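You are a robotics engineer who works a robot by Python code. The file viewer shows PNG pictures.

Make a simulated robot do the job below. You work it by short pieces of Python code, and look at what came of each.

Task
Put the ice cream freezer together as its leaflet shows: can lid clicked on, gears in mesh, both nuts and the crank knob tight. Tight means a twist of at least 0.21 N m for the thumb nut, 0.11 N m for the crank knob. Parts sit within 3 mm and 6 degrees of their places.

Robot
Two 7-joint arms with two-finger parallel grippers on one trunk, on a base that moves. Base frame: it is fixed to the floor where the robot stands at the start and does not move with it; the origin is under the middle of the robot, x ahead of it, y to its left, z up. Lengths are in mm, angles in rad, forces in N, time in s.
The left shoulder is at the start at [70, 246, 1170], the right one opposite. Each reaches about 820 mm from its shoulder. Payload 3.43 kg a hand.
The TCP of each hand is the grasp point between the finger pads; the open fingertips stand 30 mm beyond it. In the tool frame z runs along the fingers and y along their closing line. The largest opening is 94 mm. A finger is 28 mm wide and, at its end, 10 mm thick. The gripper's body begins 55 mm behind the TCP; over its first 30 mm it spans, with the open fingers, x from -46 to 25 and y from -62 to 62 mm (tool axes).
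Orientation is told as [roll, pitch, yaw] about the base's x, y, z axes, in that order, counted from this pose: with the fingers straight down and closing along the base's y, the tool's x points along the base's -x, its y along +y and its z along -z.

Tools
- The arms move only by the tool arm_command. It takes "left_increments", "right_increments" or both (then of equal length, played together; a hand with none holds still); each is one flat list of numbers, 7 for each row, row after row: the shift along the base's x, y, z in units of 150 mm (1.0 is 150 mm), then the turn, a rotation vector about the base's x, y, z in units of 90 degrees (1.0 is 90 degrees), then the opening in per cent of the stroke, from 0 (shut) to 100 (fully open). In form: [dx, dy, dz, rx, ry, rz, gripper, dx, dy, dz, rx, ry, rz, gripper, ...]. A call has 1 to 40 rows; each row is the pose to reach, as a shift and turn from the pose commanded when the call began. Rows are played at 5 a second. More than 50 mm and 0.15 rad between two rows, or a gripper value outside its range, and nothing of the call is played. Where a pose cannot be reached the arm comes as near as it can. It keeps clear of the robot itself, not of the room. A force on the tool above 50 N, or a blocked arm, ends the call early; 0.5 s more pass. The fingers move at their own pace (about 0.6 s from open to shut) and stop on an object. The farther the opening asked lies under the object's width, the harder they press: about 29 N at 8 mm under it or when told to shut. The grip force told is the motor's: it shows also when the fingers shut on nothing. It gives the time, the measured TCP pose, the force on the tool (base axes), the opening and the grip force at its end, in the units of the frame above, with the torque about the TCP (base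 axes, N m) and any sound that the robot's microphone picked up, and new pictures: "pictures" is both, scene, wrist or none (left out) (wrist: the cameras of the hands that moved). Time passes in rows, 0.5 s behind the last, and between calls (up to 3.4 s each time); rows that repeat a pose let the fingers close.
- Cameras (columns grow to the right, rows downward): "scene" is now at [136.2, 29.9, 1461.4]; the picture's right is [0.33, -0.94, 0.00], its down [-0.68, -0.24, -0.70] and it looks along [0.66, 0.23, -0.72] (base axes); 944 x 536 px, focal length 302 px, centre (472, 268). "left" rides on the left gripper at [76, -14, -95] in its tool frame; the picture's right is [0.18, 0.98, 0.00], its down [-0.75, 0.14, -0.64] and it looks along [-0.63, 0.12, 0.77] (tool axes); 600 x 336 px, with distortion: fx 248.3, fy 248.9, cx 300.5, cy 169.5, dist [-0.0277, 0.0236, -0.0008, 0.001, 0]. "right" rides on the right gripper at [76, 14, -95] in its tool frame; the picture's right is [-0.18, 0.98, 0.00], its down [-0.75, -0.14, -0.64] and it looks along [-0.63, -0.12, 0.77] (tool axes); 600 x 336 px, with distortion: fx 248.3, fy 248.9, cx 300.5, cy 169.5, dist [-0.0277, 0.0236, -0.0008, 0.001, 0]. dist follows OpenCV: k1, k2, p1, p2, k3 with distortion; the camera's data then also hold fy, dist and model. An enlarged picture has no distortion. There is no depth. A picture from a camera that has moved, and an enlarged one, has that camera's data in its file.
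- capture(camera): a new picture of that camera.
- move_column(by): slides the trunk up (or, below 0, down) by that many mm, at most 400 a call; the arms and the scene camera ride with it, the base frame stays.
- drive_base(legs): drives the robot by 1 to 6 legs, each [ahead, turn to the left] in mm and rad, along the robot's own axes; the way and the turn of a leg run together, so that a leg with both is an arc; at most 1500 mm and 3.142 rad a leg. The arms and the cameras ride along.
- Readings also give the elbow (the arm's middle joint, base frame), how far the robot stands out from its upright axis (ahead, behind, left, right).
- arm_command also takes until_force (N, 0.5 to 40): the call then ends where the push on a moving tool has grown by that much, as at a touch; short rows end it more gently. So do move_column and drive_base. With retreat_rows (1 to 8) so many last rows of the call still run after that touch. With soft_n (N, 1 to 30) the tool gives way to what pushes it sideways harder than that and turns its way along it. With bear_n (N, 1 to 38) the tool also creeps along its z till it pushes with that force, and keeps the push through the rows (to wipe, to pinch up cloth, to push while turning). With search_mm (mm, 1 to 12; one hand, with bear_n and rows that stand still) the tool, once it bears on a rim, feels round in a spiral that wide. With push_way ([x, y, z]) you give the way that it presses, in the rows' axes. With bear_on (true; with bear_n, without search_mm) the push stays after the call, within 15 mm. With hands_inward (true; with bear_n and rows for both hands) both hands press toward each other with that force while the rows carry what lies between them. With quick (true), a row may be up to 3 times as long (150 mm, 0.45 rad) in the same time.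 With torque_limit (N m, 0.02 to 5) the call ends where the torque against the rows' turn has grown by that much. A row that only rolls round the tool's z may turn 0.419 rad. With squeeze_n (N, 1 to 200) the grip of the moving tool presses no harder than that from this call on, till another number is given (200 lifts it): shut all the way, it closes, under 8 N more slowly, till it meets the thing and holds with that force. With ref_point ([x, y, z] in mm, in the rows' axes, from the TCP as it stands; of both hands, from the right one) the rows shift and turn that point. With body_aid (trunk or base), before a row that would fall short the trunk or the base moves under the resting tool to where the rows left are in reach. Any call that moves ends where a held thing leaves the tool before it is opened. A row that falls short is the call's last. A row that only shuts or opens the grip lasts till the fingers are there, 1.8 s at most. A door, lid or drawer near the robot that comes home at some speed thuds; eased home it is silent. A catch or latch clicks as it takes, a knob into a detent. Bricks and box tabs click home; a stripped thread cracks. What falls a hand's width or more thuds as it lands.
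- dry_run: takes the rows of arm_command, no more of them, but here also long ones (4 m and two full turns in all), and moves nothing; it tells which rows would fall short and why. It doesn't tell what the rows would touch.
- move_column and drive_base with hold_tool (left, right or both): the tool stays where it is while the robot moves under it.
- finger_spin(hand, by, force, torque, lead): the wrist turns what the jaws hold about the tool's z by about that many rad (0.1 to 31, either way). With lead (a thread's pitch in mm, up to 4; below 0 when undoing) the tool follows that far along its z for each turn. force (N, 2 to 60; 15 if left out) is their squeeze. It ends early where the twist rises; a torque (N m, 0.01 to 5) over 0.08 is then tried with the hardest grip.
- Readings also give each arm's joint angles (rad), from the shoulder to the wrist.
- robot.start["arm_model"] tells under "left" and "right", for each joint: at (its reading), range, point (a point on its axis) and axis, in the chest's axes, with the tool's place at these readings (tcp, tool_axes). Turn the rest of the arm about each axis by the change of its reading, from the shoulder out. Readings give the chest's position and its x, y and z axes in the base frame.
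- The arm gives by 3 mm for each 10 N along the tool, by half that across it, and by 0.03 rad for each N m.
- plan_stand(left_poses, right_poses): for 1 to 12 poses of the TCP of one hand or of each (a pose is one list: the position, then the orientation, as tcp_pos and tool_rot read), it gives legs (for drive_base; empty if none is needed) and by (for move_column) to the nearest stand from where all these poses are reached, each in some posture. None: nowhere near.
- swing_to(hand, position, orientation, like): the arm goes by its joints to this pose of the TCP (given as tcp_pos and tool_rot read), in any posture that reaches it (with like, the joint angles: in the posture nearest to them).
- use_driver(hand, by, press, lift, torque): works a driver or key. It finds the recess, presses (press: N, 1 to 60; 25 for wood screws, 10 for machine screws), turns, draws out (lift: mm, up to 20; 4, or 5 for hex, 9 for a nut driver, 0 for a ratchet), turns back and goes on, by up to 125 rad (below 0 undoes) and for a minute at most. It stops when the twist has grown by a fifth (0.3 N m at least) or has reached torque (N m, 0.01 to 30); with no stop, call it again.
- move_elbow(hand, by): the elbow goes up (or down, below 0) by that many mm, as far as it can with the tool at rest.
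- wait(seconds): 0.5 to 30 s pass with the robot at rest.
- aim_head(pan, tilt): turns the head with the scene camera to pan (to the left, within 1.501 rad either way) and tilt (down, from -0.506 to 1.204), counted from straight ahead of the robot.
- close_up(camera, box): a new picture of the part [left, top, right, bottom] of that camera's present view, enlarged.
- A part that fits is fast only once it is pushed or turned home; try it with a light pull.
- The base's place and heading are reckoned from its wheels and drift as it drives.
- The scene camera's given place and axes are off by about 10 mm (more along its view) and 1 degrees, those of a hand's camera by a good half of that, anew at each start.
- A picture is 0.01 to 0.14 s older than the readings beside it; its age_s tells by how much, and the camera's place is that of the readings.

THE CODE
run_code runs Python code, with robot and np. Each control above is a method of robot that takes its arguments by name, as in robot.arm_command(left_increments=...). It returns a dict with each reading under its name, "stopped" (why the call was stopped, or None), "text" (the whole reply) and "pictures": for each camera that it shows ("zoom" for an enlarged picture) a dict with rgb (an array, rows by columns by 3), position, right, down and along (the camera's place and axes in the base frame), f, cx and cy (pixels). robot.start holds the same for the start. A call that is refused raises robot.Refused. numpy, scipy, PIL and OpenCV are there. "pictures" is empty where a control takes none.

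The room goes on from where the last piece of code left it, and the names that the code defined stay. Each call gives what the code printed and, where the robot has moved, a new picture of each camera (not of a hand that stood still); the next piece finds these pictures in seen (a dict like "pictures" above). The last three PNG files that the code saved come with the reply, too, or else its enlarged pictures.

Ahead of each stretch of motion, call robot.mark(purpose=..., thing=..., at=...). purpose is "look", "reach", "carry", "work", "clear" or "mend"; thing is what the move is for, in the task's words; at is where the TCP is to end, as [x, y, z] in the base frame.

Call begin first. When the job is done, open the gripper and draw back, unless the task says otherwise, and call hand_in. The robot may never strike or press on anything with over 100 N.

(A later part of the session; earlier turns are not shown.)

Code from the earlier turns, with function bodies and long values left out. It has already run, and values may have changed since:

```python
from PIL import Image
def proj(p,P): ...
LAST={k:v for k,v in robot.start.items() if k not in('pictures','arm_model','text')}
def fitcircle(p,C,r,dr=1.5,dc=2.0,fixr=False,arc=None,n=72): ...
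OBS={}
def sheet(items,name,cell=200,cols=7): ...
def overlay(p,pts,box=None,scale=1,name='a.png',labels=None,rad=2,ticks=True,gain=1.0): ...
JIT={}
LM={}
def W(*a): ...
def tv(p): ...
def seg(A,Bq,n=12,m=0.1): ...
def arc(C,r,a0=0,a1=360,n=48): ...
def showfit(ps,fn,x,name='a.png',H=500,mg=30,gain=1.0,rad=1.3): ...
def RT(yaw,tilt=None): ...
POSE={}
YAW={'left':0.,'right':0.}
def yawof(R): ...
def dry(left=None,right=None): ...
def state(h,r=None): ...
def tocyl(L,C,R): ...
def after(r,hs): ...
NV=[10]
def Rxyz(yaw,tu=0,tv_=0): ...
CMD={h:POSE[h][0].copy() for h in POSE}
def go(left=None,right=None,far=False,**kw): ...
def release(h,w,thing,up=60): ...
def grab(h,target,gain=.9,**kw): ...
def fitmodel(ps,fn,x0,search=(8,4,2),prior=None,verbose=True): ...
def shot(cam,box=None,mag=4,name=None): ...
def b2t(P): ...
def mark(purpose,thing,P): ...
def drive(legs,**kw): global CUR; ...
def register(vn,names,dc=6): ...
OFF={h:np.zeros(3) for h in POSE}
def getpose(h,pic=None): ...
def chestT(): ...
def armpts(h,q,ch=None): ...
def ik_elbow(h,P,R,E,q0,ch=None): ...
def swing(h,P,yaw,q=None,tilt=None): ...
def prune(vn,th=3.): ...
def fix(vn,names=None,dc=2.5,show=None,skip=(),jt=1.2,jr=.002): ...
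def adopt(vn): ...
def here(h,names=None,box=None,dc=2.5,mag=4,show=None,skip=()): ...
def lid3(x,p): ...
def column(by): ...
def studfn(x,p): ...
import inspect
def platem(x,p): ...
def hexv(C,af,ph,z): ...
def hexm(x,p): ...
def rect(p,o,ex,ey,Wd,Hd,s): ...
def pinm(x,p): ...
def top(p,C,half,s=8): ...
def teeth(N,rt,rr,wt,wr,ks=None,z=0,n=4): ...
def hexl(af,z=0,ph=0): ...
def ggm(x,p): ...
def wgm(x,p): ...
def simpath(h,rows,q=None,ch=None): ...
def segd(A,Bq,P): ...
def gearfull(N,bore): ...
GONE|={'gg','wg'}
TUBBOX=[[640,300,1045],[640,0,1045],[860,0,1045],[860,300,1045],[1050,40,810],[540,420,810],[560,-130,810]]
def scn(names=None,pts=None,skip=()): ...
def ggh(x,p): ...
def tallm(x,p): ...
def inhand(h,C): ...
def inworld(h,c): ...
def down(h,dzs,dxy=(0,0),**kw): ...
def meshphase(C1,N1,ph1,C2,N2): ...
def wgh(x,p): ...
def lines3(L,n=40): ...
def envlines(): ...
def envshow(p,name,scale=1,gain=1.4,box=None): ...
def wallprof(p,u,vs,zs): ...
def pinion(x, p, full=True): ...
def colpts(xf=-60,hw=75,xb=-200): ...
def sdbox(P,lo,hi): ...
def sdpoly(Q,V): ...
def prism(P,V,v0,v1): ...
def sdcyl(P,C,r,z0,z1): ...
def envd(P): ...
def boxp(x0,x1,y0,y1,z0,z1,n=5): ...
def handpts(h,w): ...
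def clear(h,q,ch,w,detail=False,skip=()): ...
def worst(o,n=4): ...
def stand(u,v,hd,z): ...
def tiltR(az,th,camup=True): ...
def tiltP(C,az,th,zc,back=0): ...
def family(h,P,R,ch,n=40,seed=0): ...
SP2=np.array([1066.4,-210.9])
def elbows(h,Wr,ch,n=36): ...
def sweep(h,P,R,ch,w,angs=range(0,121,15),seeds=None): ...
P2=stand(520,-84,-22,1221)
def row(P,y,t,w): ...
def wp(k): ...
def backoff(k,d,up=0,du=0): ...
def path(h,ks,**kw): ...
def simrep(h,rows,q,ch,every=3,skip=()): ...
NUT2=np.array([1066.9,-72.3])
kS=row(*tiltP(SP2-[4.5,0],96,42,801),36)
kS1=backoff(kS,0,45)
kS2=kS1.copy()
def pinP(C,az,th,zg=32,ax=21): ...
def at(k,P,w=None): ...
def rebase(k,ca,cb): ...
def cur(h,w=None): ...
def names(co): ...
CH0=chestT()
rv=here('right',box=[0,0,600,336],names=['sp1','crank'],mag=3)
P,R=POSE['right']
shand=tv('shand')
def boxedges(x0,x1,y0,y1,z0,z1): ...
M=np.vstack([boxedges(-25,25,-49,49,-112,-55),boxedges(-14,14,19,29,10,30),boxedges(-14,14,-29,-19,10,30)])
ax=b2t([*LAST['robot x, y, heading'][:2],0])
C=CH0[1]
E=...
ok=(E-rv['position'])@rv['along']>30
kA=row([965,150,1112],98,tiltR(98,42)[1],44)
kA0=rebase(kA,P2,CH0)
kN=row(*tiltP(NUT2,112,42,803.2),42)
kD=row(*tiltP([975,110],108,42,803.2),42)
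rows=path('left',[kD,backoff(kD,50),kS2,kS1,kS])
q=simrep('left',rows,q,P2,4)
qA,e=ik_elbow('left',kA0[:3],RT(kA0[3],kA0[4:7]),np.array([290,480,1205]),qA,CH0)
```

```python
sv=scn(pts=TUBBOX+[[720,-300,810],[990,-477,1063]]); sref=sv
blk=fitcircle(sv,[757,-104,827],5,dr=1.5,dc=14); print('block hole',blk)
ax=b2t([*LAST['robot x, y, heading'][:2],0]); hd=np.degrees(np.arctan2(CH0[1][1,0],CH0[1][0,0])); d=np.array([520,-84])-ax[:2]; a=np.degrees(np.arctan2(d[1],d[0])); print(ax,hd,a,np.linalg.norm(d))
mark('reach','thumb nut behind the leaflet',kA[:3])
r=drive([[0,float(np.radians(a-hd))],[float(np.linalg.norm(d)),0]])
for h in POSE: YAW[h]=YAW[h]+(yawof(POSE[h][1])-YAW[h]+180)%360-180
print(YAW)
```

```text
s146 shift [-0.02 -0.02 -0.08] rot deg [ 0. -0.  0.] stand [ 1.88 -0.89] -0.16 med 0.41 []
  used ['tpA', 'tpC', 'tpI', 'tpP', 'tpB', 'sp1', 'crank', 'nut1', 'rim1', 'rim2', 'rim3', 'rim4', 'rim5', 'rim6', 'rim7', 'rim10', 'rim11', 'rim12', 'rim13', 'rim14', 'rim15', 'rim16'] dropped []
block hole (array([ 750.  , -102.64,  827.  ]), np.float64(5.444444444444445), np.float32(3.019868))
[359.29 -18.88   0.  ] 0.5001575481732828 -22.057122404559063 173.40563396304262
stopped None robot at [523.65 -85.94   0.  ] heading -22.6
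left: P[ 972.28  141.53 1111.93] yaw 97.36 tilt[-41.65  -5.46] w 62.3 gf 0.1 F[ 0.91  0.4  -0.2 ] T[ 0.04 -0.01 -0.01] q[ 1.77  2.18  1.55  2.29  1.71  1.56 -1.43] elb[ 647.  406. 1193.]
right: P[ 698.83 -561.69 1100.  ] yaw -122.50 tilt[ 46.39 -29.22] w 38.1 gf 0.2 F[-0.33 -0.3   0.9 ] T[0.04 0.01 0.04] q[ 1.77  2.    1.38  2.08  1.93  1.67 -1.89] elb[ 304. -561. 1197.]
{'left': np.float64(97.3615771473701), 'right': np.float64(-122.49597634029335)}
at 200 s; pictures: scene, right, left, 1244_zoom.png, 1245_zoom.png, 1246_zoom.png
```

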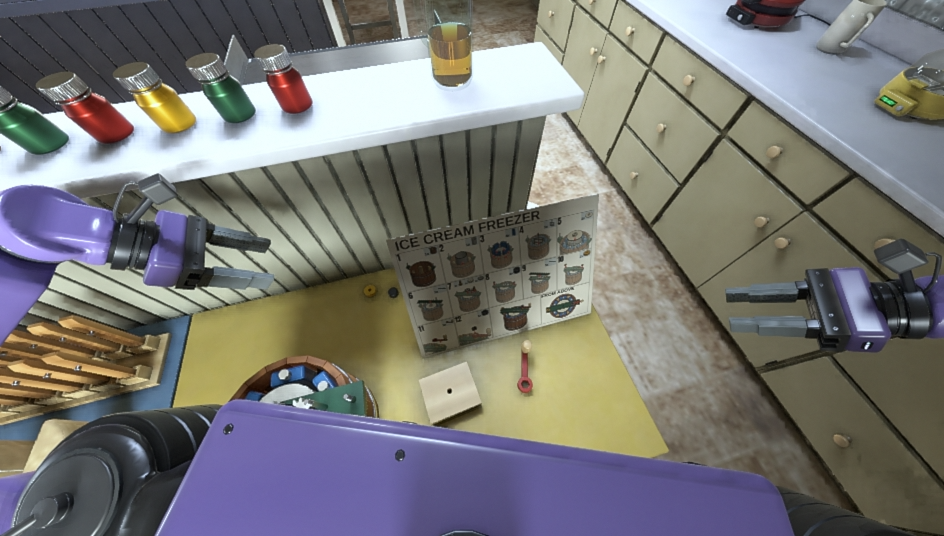

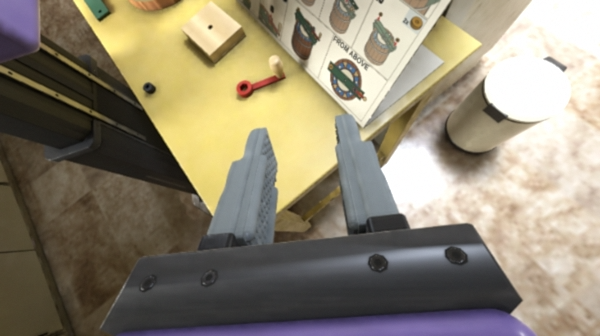

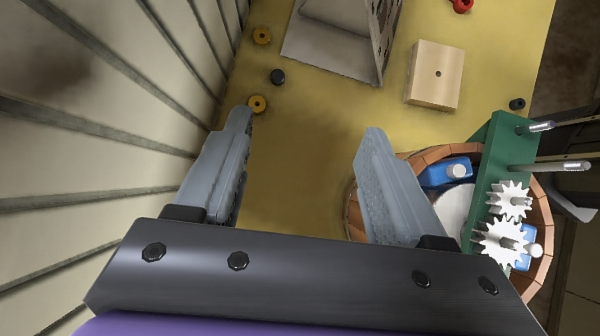

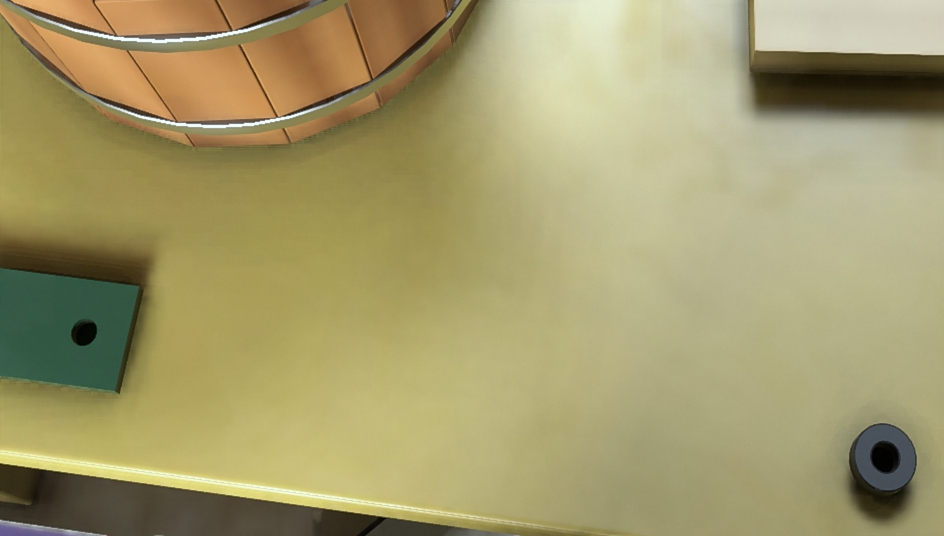

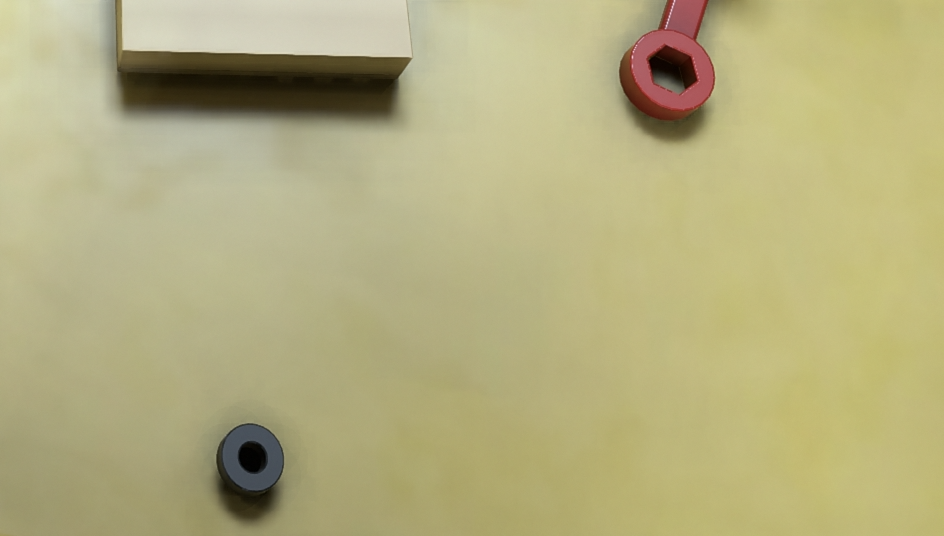

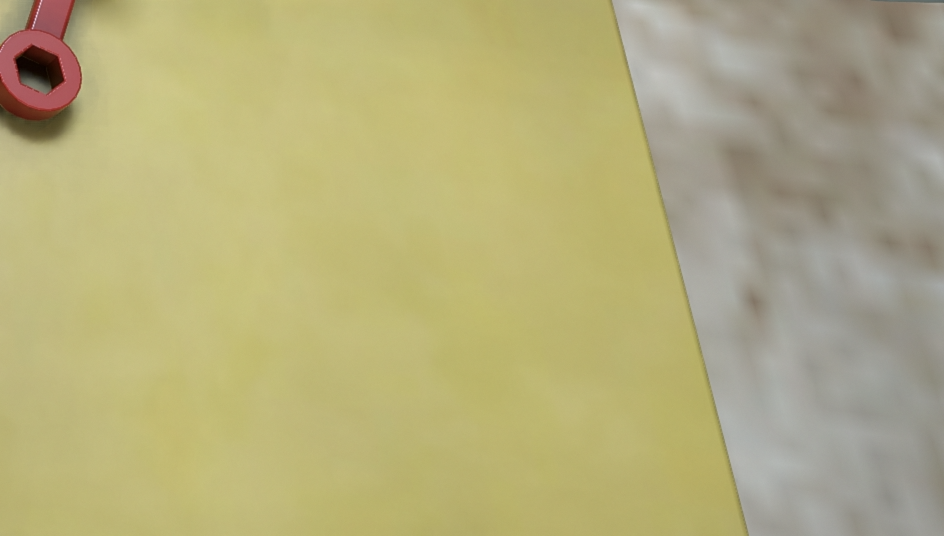

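```python
NV[0]+=1; sn='s%d'%NV[0]; shot('scene',[220,180,620,430],5,sn)
it=register(sn,['nut1','crank','rim3','rim4','rim5','rim6'],dc=7); sheet(it,'c.png',cell=140,cols=8); sP2=tv(sn); globals()[sn]=sP2
def restand():
    for h in POSE: OFF[h]=np.zeros(3); getpose(h); CMD[h]=POSE[h][0].copy(); YAW[h]=YAW[h]+(yawof(POSE[h][1])-YAW[h]+180)%360-180; state(h)
    c,C=chestT(); print('chest',c,'heading %.2f'%np.degrees(np.arctan2(C[1,0],C[0,0])))
restand()
lv=here('left',names=['nut1','nut2','sp1','rim1','rim2','rim3'],show='b.png'); lP2=lv
rv=here('right',names=['sp1','crank','tpA']); rP2=rv
envshow(sP2,'a.png',.8)
```

```text
s147 shift [-0.    0.   -0.09] rot deg [-0.    0.01  0.  ] stand [-2.68 -0.4 ] 0.4 med 0.58 []
s147 shift [-0.    0.   -0.08] rot deg [-0.    0.01 -0.  ] stand [-2.72 -0.35] 0.4 med 0.64 []
left: P[ 967.28  147.73 1111.93] yaw 97.92 tilt[-41.59  -5.86] w 62.3 gf 0.1 F[ 0.91  0.4  -0.2 ] T[ 0.04 -0.01 -0.01] q[ 1.77  2.18  1.55  2.29  1.71  1.56 -1.43] elb[ 647.  406. 1193.]
right: P[ 700.75 -557.1  1100.11] yaw -121.94 tilt[ 46.67 -28.76] w 38.1 gf 0.2 F[-0.33 -0.3   0.9 ] T[0.04 0.01 0.04] q[ 1.77  2.    1.38  2.08  1.93  1.67 -1.89] elb[ 304. -561. 1197.]
chest [ 522.31  -86.56 1224.1 ] heading -21.89
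l148 shift [0.26 0.99 0.28] rot deg [ 0.07 -0.01 -0.03] stand [-2.72 -0.35] 0.4 med 0.47 []
  used ['nut2', 'sp1', 'rim1', 'rim2'] dropped []
left true TCP [ 967.5   148.57 1111.94] yaw 97.88 [-41.55  -5.86]
r149 shift [-0.88 -0.34 -0.28] rot deg [-0.01  0.06 -0.02] stand [-2.72 -0.35] 0.4 med 0.53 []
  used ['sp1', 'crank', 'tpA'] dropped []
right true TCP [ 700.3  -557.48 1099.63] yaw -121.93 [ 46.7 -28.7]
at 200 s; pictures: c.png, b.png, a.png
```

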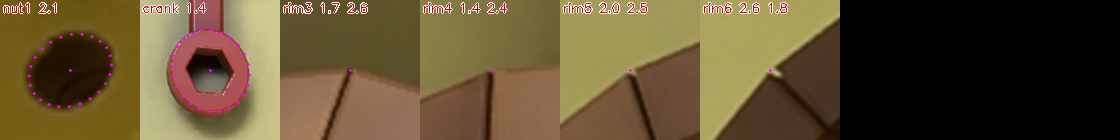

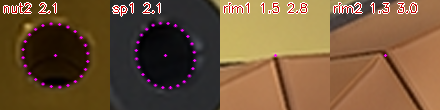

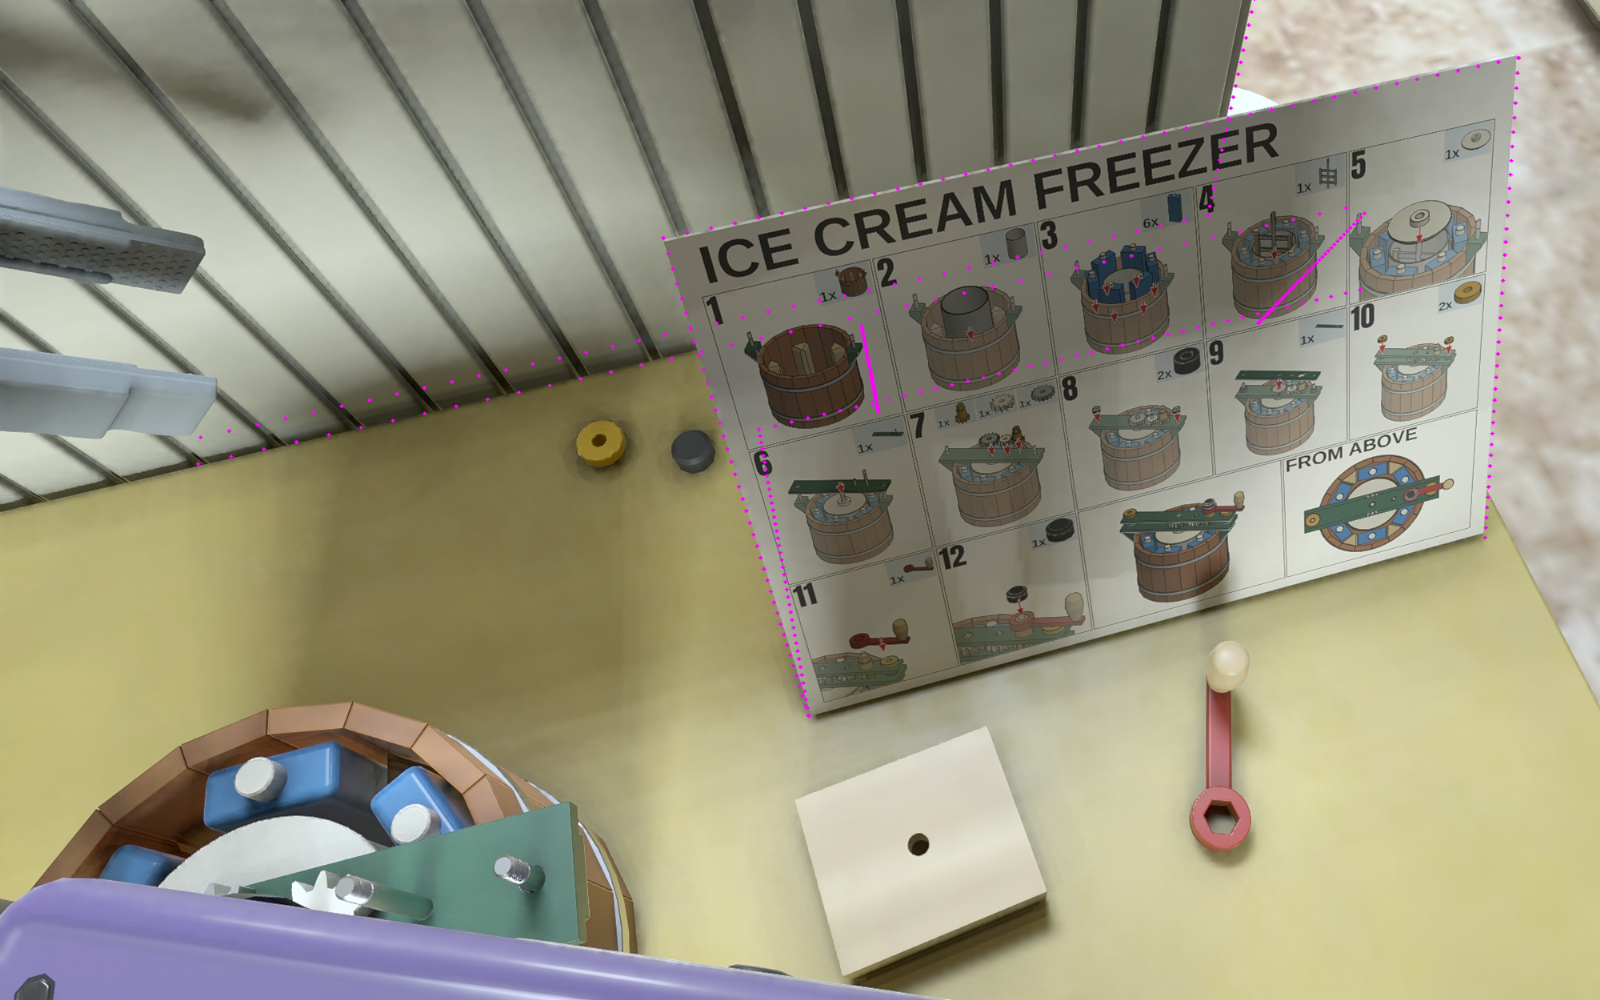

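```python
CH=chestT(); k0=cur('left'); kN1=backoff(kN,45)
LL=path('left',[k0,at(kN,[995,65,985],44),kN1],blend=1.0)
simrep('left',LL,np.array(LAST['left_joint angles']),CH,3); r=dry(left=LL); assert 'every row' in r['text']
mark('reach','thumb nut behind the leaflet',kN[:3])
r=go(left=LL,far=True)
lv=here('left',names=['nut1','nut2'],show='c.png'); lN1=lv; envshow(lv,'a.png',.7)
print(worst(clear('left',np.array(LAST['left_joint angles']),chestT(),44)))
```

```text
0 [ 970.  141. 1101.   99.] elb [ 647.  404. 1195.] q [ 1.77  2.17  1.5   2.31  1.7   1.49 -1.38] err 0 [(('body', 'counter'), 40.4), (('cam', 'counter'), 41.8), (('wrist', 'counter'), 51.7)]
3 [ 989.   84. 1013.  109.] elb [ 683.  406. 1196.] q [ 1.73  2.04  1.2   2.38  1.53  0.99 -0.96] err 0 [(('cam', 'counter'), 40.8), (('wrist', 'counter'), 60.6), (('fore', 'counter'), 63.6)]
6 [1024.   14.  925.  112.] elb [ 800.  380. 1208.] q [ 1.67  1.61  0.95  2.2   1.33  0.51 -0.44] err 0 [(('fing', 'wall'), 46.2), (('tips', 'wall'), 48.8), (('body', 'wall'), 50.8)]
9 [1052.  -35.  867.  112.] elb [ 877.  327. 1200.] q [ 1.5   1.28  0.98  1.99  1.15  0.29 -0.05] err 0 [(('fing', 'wall'), 19.2), (('tips', 'wall'), 21.7), (('body', 'wall'), 23.3)]
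{'left': 10} every row is in reach
left: P[1048.93  -36.41  867.4 ] yaw 111.96 tilt[-38.85 -15.6 ] w 42.4 gf 0.0 F[ 0.52 -0.31 -0.7 ] T[ 0.02 -0.02 -0.01] q[1.57 1.26 0.92 2.   1.13 0.29 0.  ] elb[ 883.  320. 1203.]
t 202.4 chest z 1222.2 stopped: 
  lag left [-2.98 -1.2   0.33] miss [-2.98 -1.2   0.33]
l150 shift [ 0.13  0.11 -0.03] rot deg [ 0. -0.  0.] stand [-2.72 -0.35] 0.4 med 0.02 []
  used ['nut2'] dropped []
left true TCP [1049.12  -37.12  867.25] yaw 111.94 [-38.84 -15.62]
[(('fing', 'wall'), 22.2), (('tips', 'wall'), 24.8), (('body', 'wall'), 27.1), (('cam', 'wall'), 27.9)]
at 202 s; pictures: scene, left, c.png, a.png
```

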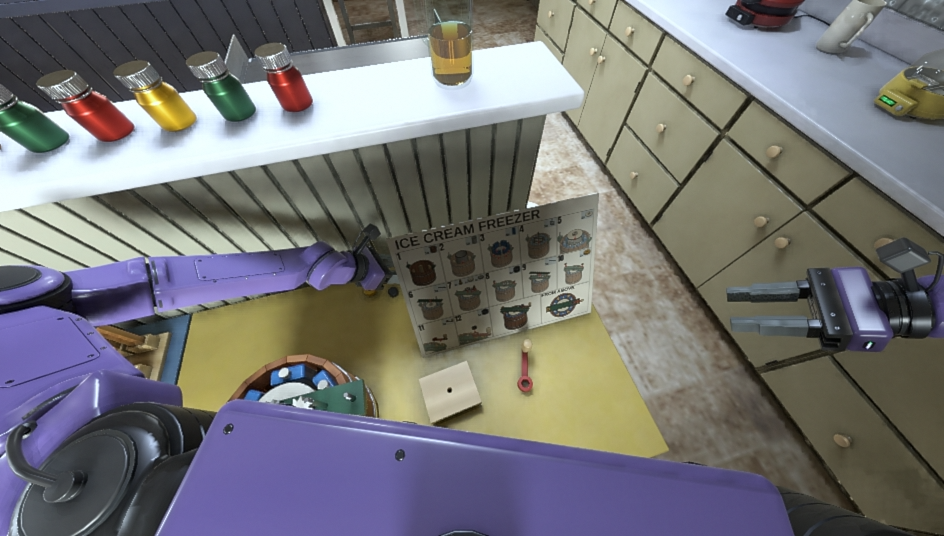

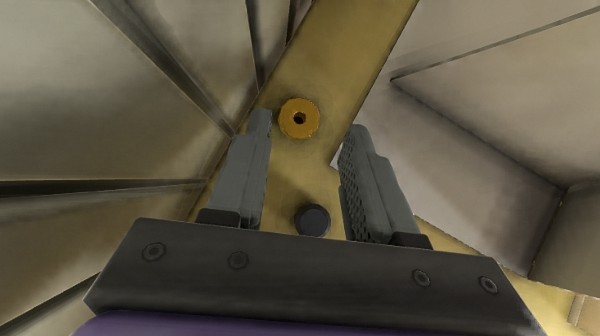

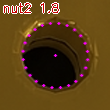

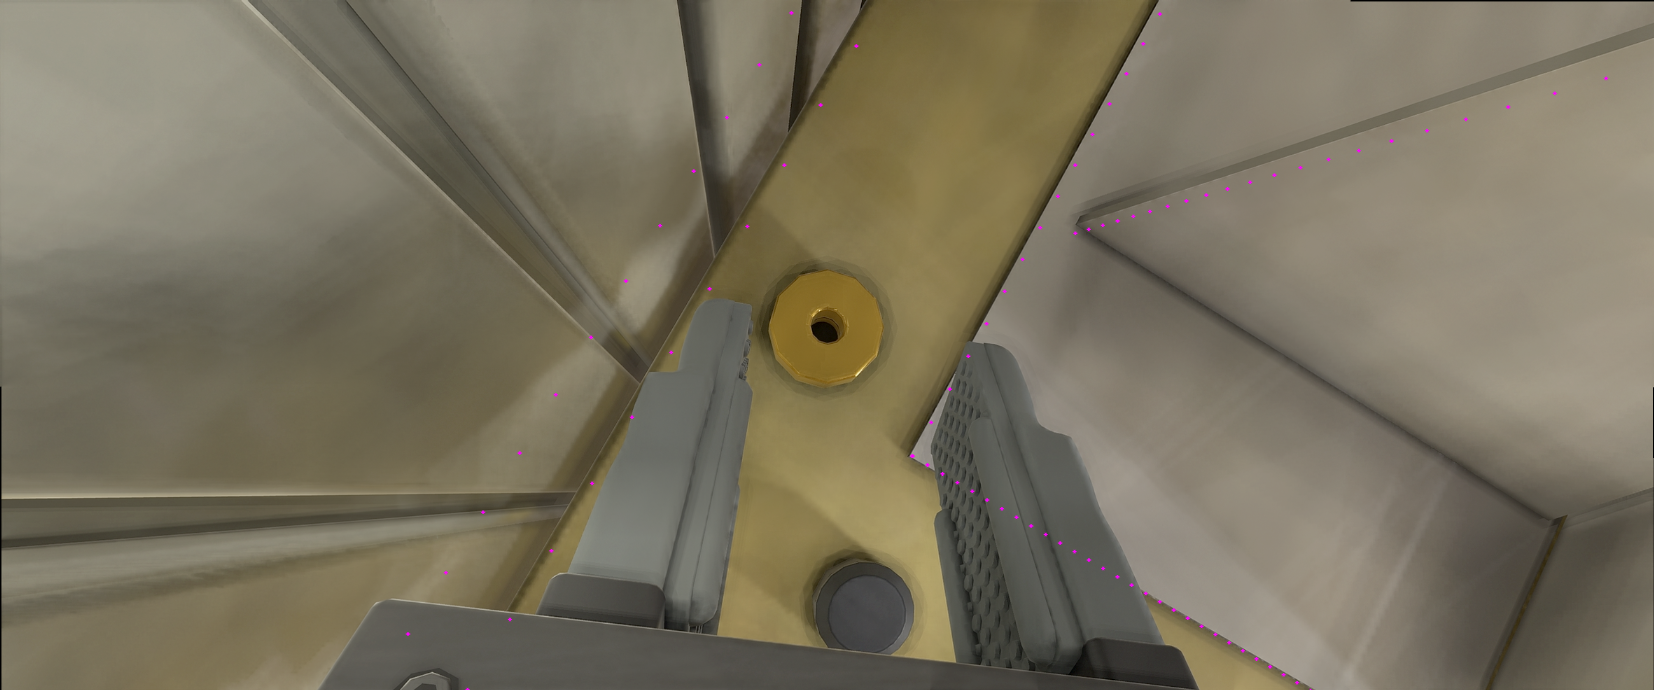

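```python
def ngon(N,af,z,ph=0,n=3):
    a=np.radians(ph+360/N*np.arange(N+1)); r=af/2/np.cos(np.pi/N); V=np.c_[r*np.cos(a),r*np.sin(a),np.full(N+1,z)]; return [seg(V[i],V[i+1],n,.25) for i in range(N)]
def nutm(x,p): return tocyl(ngon(12,x[4],-.4)+[arc([0,0,0],x[5],0,350,16)],np.array(x[:3]),Rxyz(x[3]))
xn=fitmodel([lN1],nutm,[1066.9,-72.3,812.4,0,30,4.6],search=(8,4,2),prior=[1,1,.01,15,2,1])
def strm(x,p):
    u0,sl,v,th=x; zs=(830,960) if p is not lN1 else (812,900); return [seg([u0-sl*(zs[0]-805),v-s*th,zs[0]],[u0-sl*(zs[1]-805),v-s*th,zs[1]],20) for s in((0,1) if p in(lN1,) else (0,))] if False else [seg([u0-sl*(zs[0]-805),v-s*th,zs[0]],[u0-sl*(zs[1]-805),v-s*th,zs[1]],20) for s in((0,1) if (p is lN1 or p is l108 or p is lP2) else (0,))]
xst=fitmodel([lN1,l108,lP2,r123],strm,[1020,.305,-137,4],search=(8,5,3),prior=[3,.02,4,2])
Image.fromarray(np.hstack([showfit([lN1],nutm,xn,None,400,gain=1.4),showfit([lN1,l108,lP2],strm,xst,None,400,gain=1.4)])).save('a.png')
for v0,v1 in((-130,-60),(-60,30)):
    vs=np.arange(v0,v1,.25); us=np.arange(1108,1118,.25); sc=[]
    for u in us:
        a,b=[wallprof(p,u,vs,np.arange(815,880,3.)) for p in(lN1,r123)]; sc.append(np.nansum(np.diff(a)*np.diff(b)))
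    print(v0,us[np.argmax(sc)])
A=np.array([1112.5,100,950.]); Image.fromarray(np.vstack([rect(p,A,np.array([0,-1.,0]),np.array([0,0,-1.]),400,150,4) for p in(lN1,r123)])).save('b.png')
```

```text
[1066.95  -72.26  812.4    -0.72   29.      4.24] med res 0.24 n 46
[1019.39    0.29 -138.39    2.94] med res 0.24 n 98
-130 1114.0
-60 1115.25
at 202 s; pictures: b.png
```

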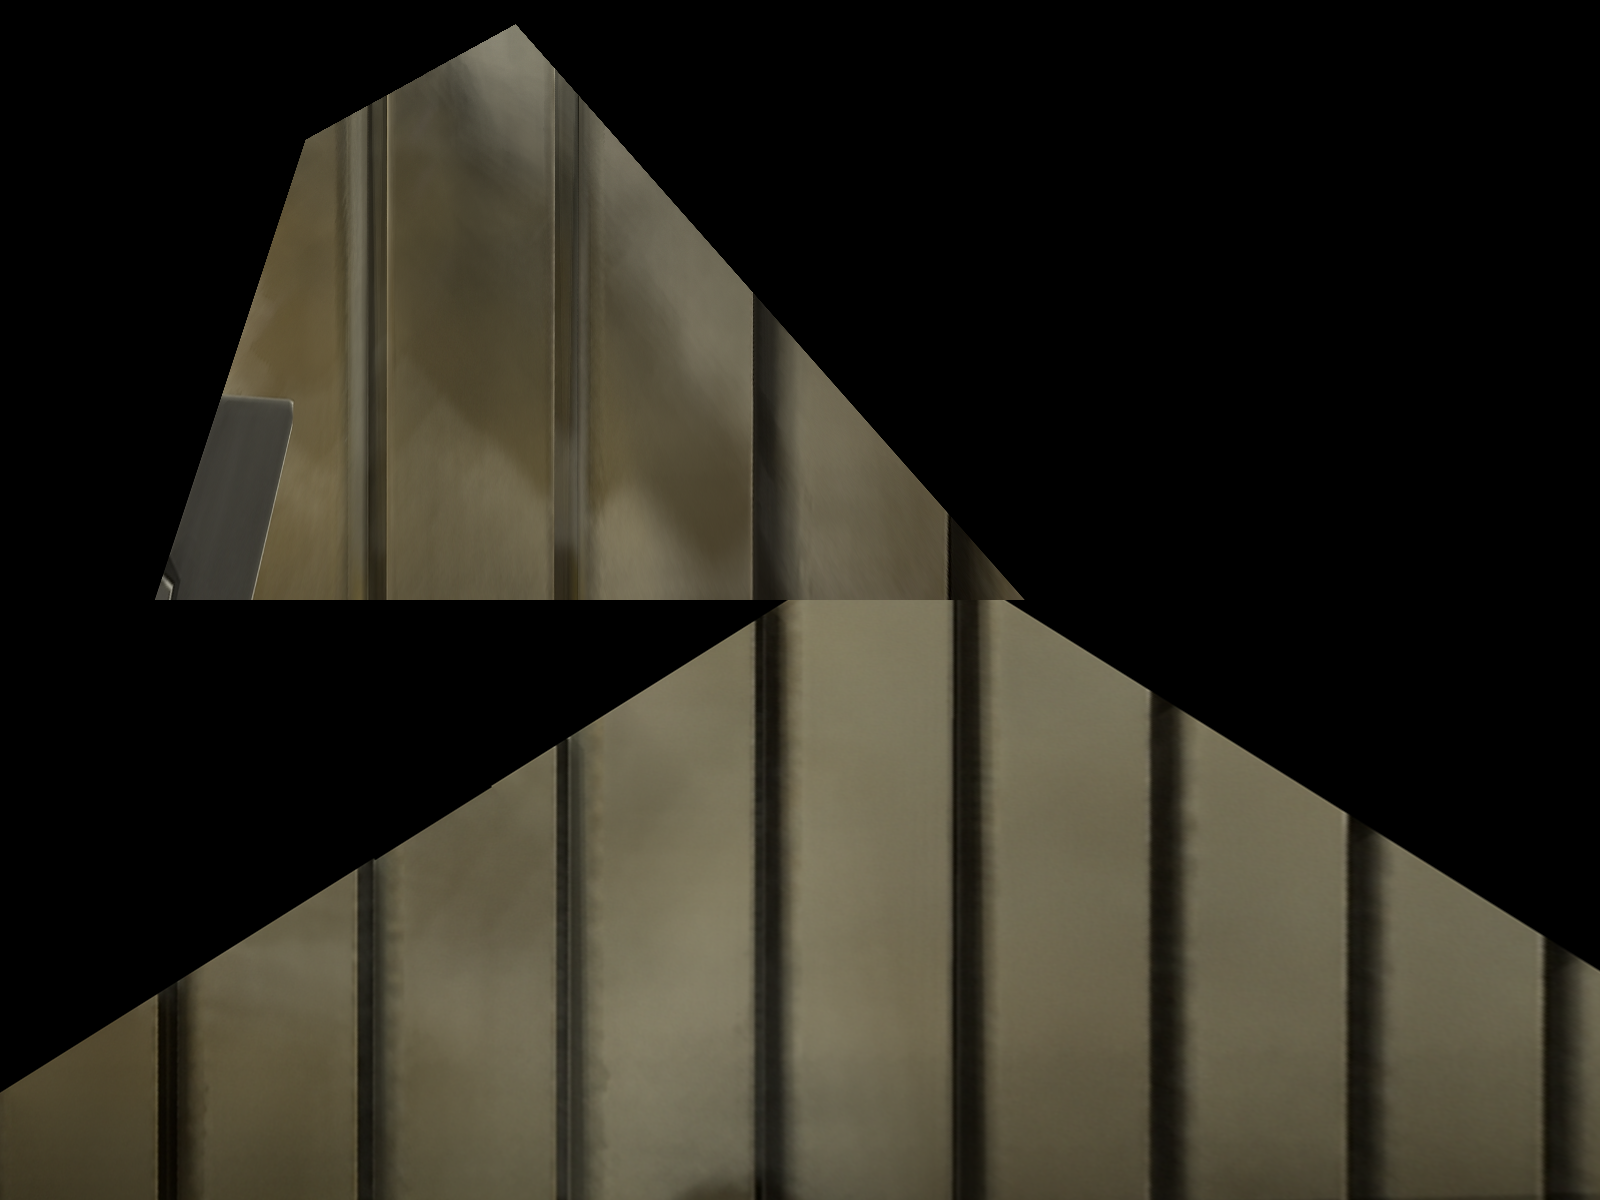

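```python
s=inspect.getsource(envd).replace("prism(P,[(840,802),(1021,802),(959,1005)],-137,-131)","prism(P,[(840,802),(1020.3,802),(961.4,1005)],-142,-138)").replace("sdbox(Pw,[1112,-390,0]","sdbox(Pw,[1112.2,-390,0]"); exec(s)
def elbow(h,by):
    r=robot.move_elbow(hand=h,by=by); after(r,[h]); return r
elbow('left',-55)
kN=row(*tiltP(NUT2,109,42,803.0),41)
k0=cur('left'); LL=path('left',[k0,backoff(kN,12),kN],n=4,blend=.2); simrep('left',LL,np.array(LAST['left_joint angles']),chestT(),3)
r=go(left=LL,until_force=6)
lv=here('left',names=['nut2']); xn2=fitmodel([lv],lambda x,p:nutm(np.r_[x,xn[4:]],p),xn[:4],search=(8,4,2),prior=[1,1,1,5]); print('target',kN[:3])
showfit([lv],nutm,np.r_[xn2,xn[4:]],'a.png',600,mg=150,gain=1.4)
```

```text
left: P[1049.42  -37.15  867.44] yaw 111.93 tilt[-38.83 -15.64] w 42.4 gf 0.1 F[ 0.28 -0.11  0.5 ] T[-0.02  0.02 -0.03] q[ 0.78  1.31  1.79  2.    1.11  0.5  -0.25] elb[ 856.  337. 1154.]
t 204.1 chest z 1222.0 stopped: 
0 [1052.  -41.  862.  111.] elb [ 852.  337. 1149.] q [ 0.78  1.29  1.79  1.97  1.13  0.5  -0.29] err 0 [(('fing', 'wall'), 19.4), (('tips', 'wall'), 22.1), (('body', 'wall'), 22.9)]
3 [1064.  -63.  833.  109.] elb [ 868.  314. 1126.] q [ 0.78  1.16  1.77  1.83  1.19  0.49 -0.4 ] err 0 [(('fing', 'wall'), 8.3), (('body', 'wall'), 10.0), (('tips', 'wall'), 11.6)]
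left: P[1065.    -61.71  833.67] yaw 109.20 tilt[-39.69 -13.96] w 42.4 gf 0.1 F[ 0.12 -0.8   0.8 ] T[-0.03  0.   -0.01] q[ 0.79  1.17  1.75  1.83  1.19  0.48 -0.39] elb[ 872.  313. 1128.]
t 206.4 chest z 1222.0 stopped: 
  lag left [-1.36  0.01  0.76] miss [1.32 1.23 0.25]
l151 shift [-0.37  0.62 -0.06] rot deg [ 0.01  0.01 -0.  ] stand [-2.72 -0.35] 0.4 med 0.07 []
  used ['nut2'] dropped []
left true TCP [1064.33  -61.17  833.61] yaw 109.19 [-39.68 -13.96]
[1066.92  -72.37  812.07   -0.09] med res 0.25 n 50
target [1063.68  -62.95  833.43]
at 206 s; pictures: scene, left, a.png
```

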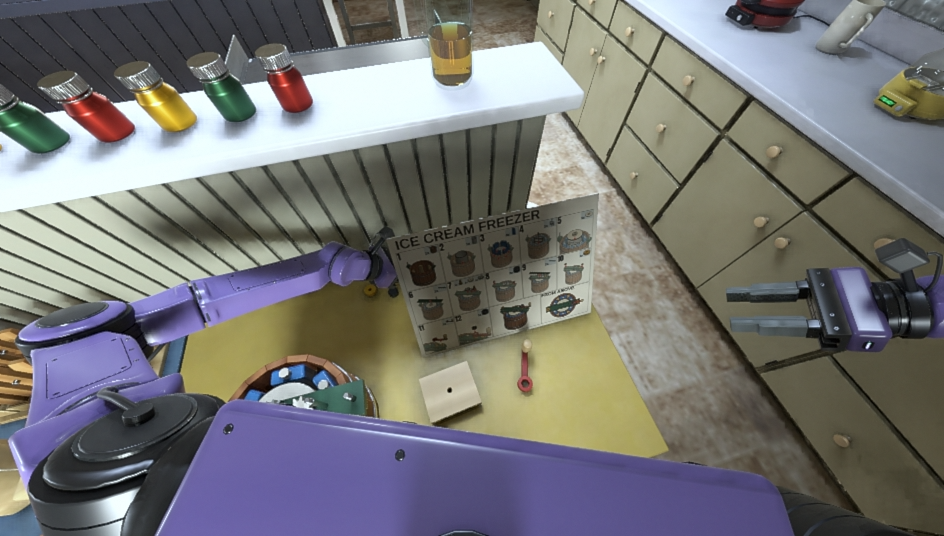

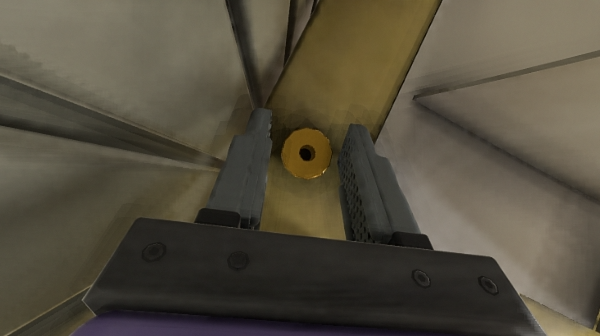

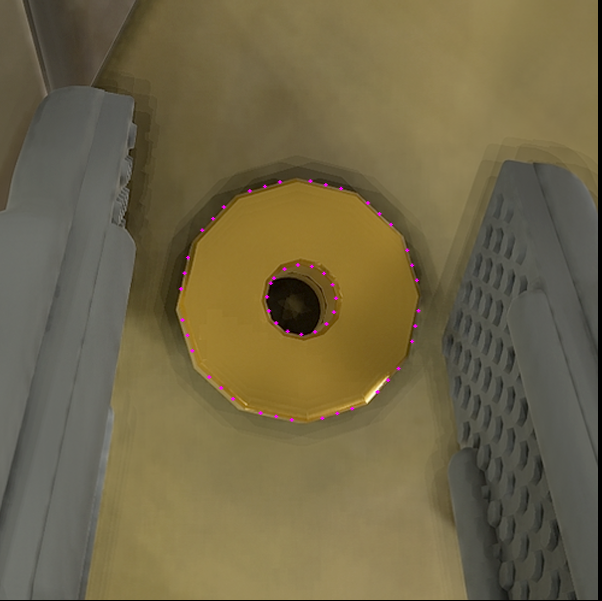

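```python
r=grab('left',kN[:3]+[0,0,-1],gain=.8)
lv=here('left',names=['nut2']); xn2=fitmodel([lv],lambda x,p:nutm(np.r_[x,xn[4:]],p),xn2,search=(8,4,2),prior=[1,1,1,5])
showfit([lv],nutm,np.r_[xn2,xn[4:]],'a.png',500,mg=150,gain=1.4)
```

```text
left: P[1063.88  -62.26  831.74] yaw 109.19 tilt[-39.77 -13.97] w 28.5 gf 29.2 F[0.59 0.41 0.2 ] T[0.04 0.01 0.01] q[ 0.79  1.17  1.75  1.83  1.18  0.47 -0.38] elb[ 875.  310. 1128.]
t 207.5 chest z 1222.0 stopped:  left_mean force: [-0.06, 0.06, -0.18] right_mean force: [-0.12, 0.16, 0.07]
  lag left [-1.29  0.34 -0.16] miss [ 0.07  0.33 -0.92]
l152 shift [-0.53  0.68 -0.06] rot deg [ 0.01  0.01 -0.  ] stand [-2.72 -0.35] 0.4 med 0.08 []
  used ['nut2'] dropped []
left true TCP [1063.5   -62.64  831.62] yaw 109.17 [-39.78 -13.96]
[1066.87  -72.49  811.56    0.28] med res 0.37 n 51
at 208 s; pictures: scene, left, a.png
```

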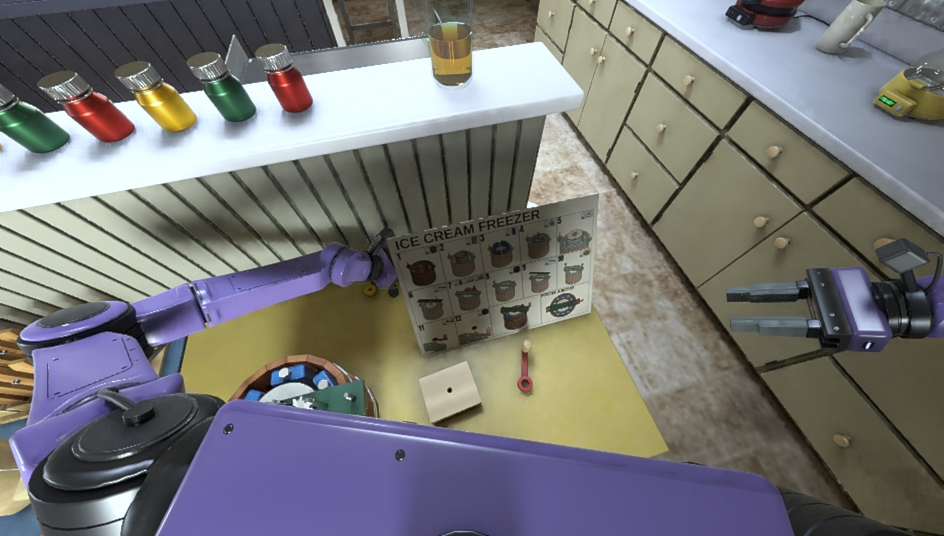

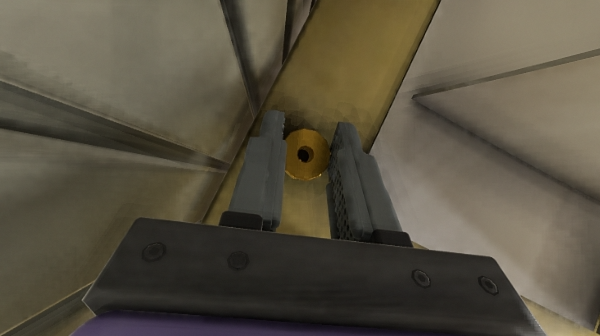

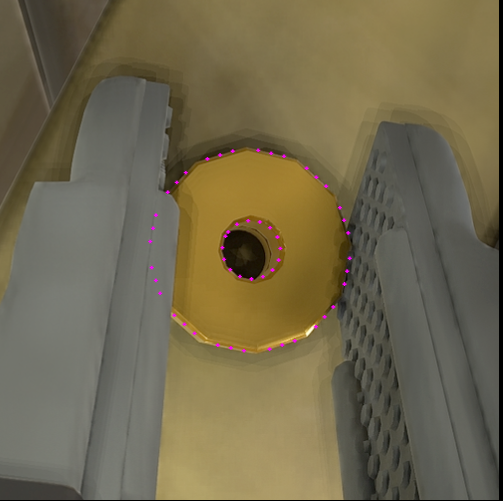

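```python
GONE.add('nut2'); cN=inhand('left',[1066.9,-72.3,812.2])
k0=cur('left'); kD=k0.copy(); kD[:2]+=np.array([978,108])-NUT2
k1=backoff(k0,0,32,-4); k2=backoff(kD,0,32); k3=backoff(kD,0,5)
LL=path('left',[k0,k1,k2,k3],blend=.5); simrep('left',LL,np.array(LAST['left_joint angles']),chestT(),3); print(LL[:,:3].round())
r=dry(left=LL); assert 'every row' in r['text']
mark('carry','thumb nut (to open table, for a regrip from above)',kD[:3])
r=go(left=LL,far=True)
h0=inworld('left',cN)[2]-812.2; print('height over table',h0)
r=down('left',np.arange(1,4)*(h0+2.5)/3,until_force=3)
```

```text
0 [1062.  -63.  845.  109.] elb [ 867.  319. 1133.] q [ 0.8   1.19  1.76  1.87  1.17  0.5  -0.36] err 0 [(('body', 'wall'), 12.2), (('cam', 'wall'), 14.7), (('fing', 'wall'), 29.7)]
3 [1018.   25.  864.  109.] elb [ 814.  372. 1193.] q [ 0.74  1.52  1.73  2.07  1.5   0.35 -0.63] err 0 [(('body', 'wall'), 55.0), (('cam', 'wall'), 57.5), (('fore', 'tub'), 65.2)]
6 [975. 117. 851. 109.] elb [ 761.  395. 1233.] q [ 0.94  1.76  1.35  2.1   2.3   0.31 -1.55] err 0 [(('wrist', 'tub'), 48.2), (('fore', 'tub'), 48.5), (('body', 'tub'), 48.8)]
7 [975. 118. 837. 109.] elb [ 767.  393. 1225.] q [ 0.97  1.73  1.29  2.06  2.38  0.29 -1.63] err 0 [(('fore', 'tub'), 45.1), (('wrist', 'tub'), 47.5), (('body', 'tub'), 48.6)]
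[[1062.  -63.  845.]
 [1052.  -47.  863.]
 [1035.  -11.  864.]
 [1018.   25.  864.]
 [1001.   61.  864.]
 [ 984.   97.  864.]
 [ 975.  117.  851.]
 [ 975.  118.  837.]]
{'left': 8} every row is in reach
left: P[973.03 116.08 837.88] yaw 109.30 tilt[-39.77 -14.04] w 28.5 gf 29.3 F[ 0.05  0.41 -0.7 ] T[-0.01 -0.02  0.01] q[ 0.83  1.73  1.42  2.07  2.44  0.27 -1.67] elb[ 776.  392. 1230.]
t 209.7 chest z 1222.2 stopped: 
  lag left [-1.57 -1.58  1.26] miss [-1.57 -1.58  1.26]
height over table 6.257571954974992
left: P[974.3  116.89 832.17] yaw 109.20 tilt[-39.84 -13.94] w 28.5 gf 28.9 F[0.2  0.24 0.6 ] T[-0.02  0.02  0.01] q[ 0.85  1.72  1.39  2.05  2.48  0.27 -1.71] elb[ 779.  389. 1228.]
t 211.1 chest z 1222.2 stopped: stopped in row 3 (left hand): the force on the tool changed by as much as was asked; the commanded pose now li
at 211 s; pictures: scene, left
```

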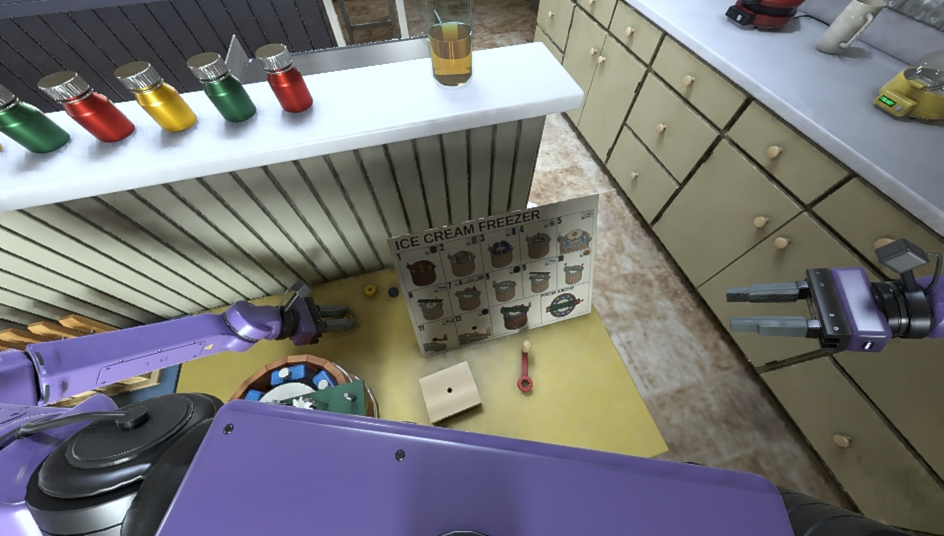

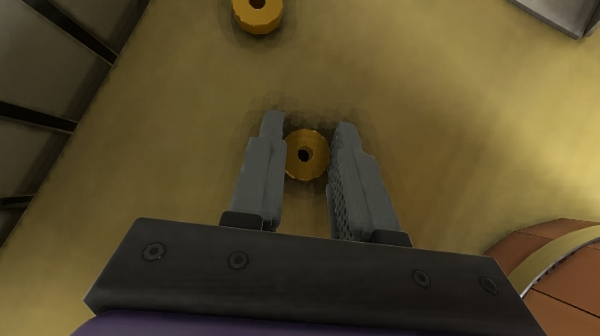

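```python
CH=chestT(); best=[]
for th in(38,40,42,44):
  for az in(92,94,96,98,100):
    for off in(2,4,6,8):
        P,y,t=tiltP(SP2-[off,0],az,th,801); R=RT(y,t); L={k:(a@R.T+P,r) for k,(a,r) in handpts('left',38).items()}; L['wrist']=((P-190*R[:,2])[None],49)
        o={(k,e):(d-r).min() for k,(a,r) in L.items() for e,d in envd(a).items() if not(k in('tips','fing') and e in('table','foot'))}
        best.append((min(o.values()),th,az,off,P-190*R[:,2]))
for th in(38,40,42,44):
    for b in sorted([b for b in best if b[1]==th],key=lambda b:-b[0])[:2]:
        D,res=elbows('left',b[4],CH); print(round(b[0],1),b[1:4],[(r[0],round(r[1]),r[2][0],int(r[3][2])) for r in res if 50<=r[0]<=110])
```

```text
7.2 (38, 92, 8) [(50, -1, 'b', 1224), (60, 5, 'b', 1200), (70, 9, 'b', 1173), (80, 12, 'w', 1145), (90, 12, 'w', 1115), (100, 12, 'w', 1086), (110, 12, 'w', 1058)]
6.4 (38, 98, 4) [(50, -7, 'b', 1226), (60, -1, 'b', 1202), (70, 5, 'b', 1175), (80, 8, 'b', 1146), (90, 9, 'b', 1116), (100, 10, 'b', 1086), (110, 10, 'b', 1057)]
6.4 (40, 94, 6) [(50, 2, 'b', 1222), (60, 8, 'b', 1198), (70, 13, 'b', 1172), (80, 15, 'w', 1143), (90, 15, 'w', 1114), (100, 15, 'w', 1084), (110, 15, 'w', 1056)]
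6.3 (40, 92, 8) [(50, 3, 'b', 1222), (60, 9, 'b', 1198), (70, 12, 'w', 1171), (80, 12, 'w', 1143), (90, 12, 'w', 1114), (100, 12, 'w', 1084), (110, 12, 'w', 1056)]
5.4 (42, 92, 6) [(50, 9, 'b', 1219), (60, 10, 'w', 1195), (70, 10, 'w', 1168), (80, 10, 'w', 1140), (90, 10, 'w', 1111), (100, 10, 'w', 1082), (110, 10, 'w', 1054)]
5.2 (42, 98, 2) [(50, 4, 'b', 1221), (60, 10, 'b', 1197), (70, 14, 'b', 1170), (80, 16, 'b', 1141), (90, 18, 'b', 1112), (100, 18, 'b', 1082), (110, 18, 'b', 1054)]
5.5 (44, 92, 6) [(50, 10, 'w', 1216), (60, 10, 'w', 1192), (70, 10, 'w', 1166), (80, 10, 'w', 1138), (90, 10, 'w', 1109), (100, 10, 'w', 1080), (110, 10, 'w', 1053)]
4.8 (44, 94, 4) [(50, 11, 'c', 1216), (60, 13, 'w', 1193), (70, 13, 'w', 1166), (80, 13, 'w', 1138), (90, 13, 'w', 1109), (100, 13, 'w', 1080), (110, 13, 'w', 1052)]
at 211 s; pictures: none, as the robot has not moved
```

```python
release('left',40,'thumb nut',45)
lv=here('left',names=['nut1']); xn2=fitmodel([lv],lambda x,p:nutm(np.r_[x,xn[4:]],p),np.r_[inworld('left',cN)[:2],812.3,1],search=(10,5,2),prior=[2,2,.01,10]); lND=lv
LM['nut2']=W(*xn2[:3]); 
for k in [k for k in OBS if k[0]=='nut2']: del OBS[k]
GONE.discard('nut2'); NUT2B=xn2.copy()
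kS=row(*tiltP(SP2-[6,0],94,40,803),40); kS1=at(kS,[1051,-128,880]); kS2=at(kS,[1030,-10,885]); kS2[3]=98; kS2[4:7]=tiltR(98,40)[1]
k0=cur('left'); LL=path('left',[k0,backoff(k0,0,42),kS2,kS1],blend=.7)
q=simrep('left',LL,np.array(LAST['left_joint angles']),CH,2); simrep('left',path('left',[kS1,backoff(kS,0,30,-2),kS],blend=.3),q,CH,1)
r=dry(left=LL)
```

```text
left: P[972.92 117.92 832.08] yaw 109.20 tilt[-39.79 -13.96] w 40.6 gf 0.0 F[ 0.47  1.21 -0.2 ] T[-0.01 -0.02  0.02] q[ 0.86  1.72  1.38  2.05  2.48  0.27 -1.72] elb[ 779.  389. 1228.]
t 211.7 chest z 1222.2 stopped:  left_mean force: [-0.12, 0.37, 0.08] right_mean force: [-0.05, 0.11, 0.32]
  lag left [-1.38  1.02 -0.08] miss [-1.38  1.02 -0.08]
Traceback (most recent call last):
  File "code90", line 52, in here
    NV[0]+=1; vn=h[0]+str(NV[0]); shot(h,box or [0,0,600,250],mag,vn); p=fix(vn,names,dc,show,skip); adopt(vn); return p
                                                                         ~~~^^^^^^^^^^^^^^^^^^^^^^^
  File "code90", line 45, in fix
    JIT.pop(vn,None); addobs(vn,names,dc,skip); resect(vn,jt,jr,verbose=False); it=addobs(vn,names,1.0,skip); resect(vn,jt,jr,verbose=False); bad=prune(vn); resect(vn,jt,jr)
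                                                ~~~~~~^^^^^^^^^^^^^^^^^^^^^^^^
  File "code55", line 36, in resect
    s=least_squares(f,np.r_[np.zeros(6),st0],x_scale=[1,1,1,.002,.002,.002,1,1,.002],loss='soft_l1'); JIT[vn]=s.x[:6]
  File "code55", line 34, in f
    R,t=posecorr(p,CAL[p['cam']],j[6:] if stand else st0,j[:6]); Q=(X-t)@R
                                                                    ~^~
ValueError: operands could not be broadcast together with shapes (0,) (3,)
at 212 s; pictures: scene, left, 1393_zoom.png, 1394_zoom.png, 1395_zoom.png
```

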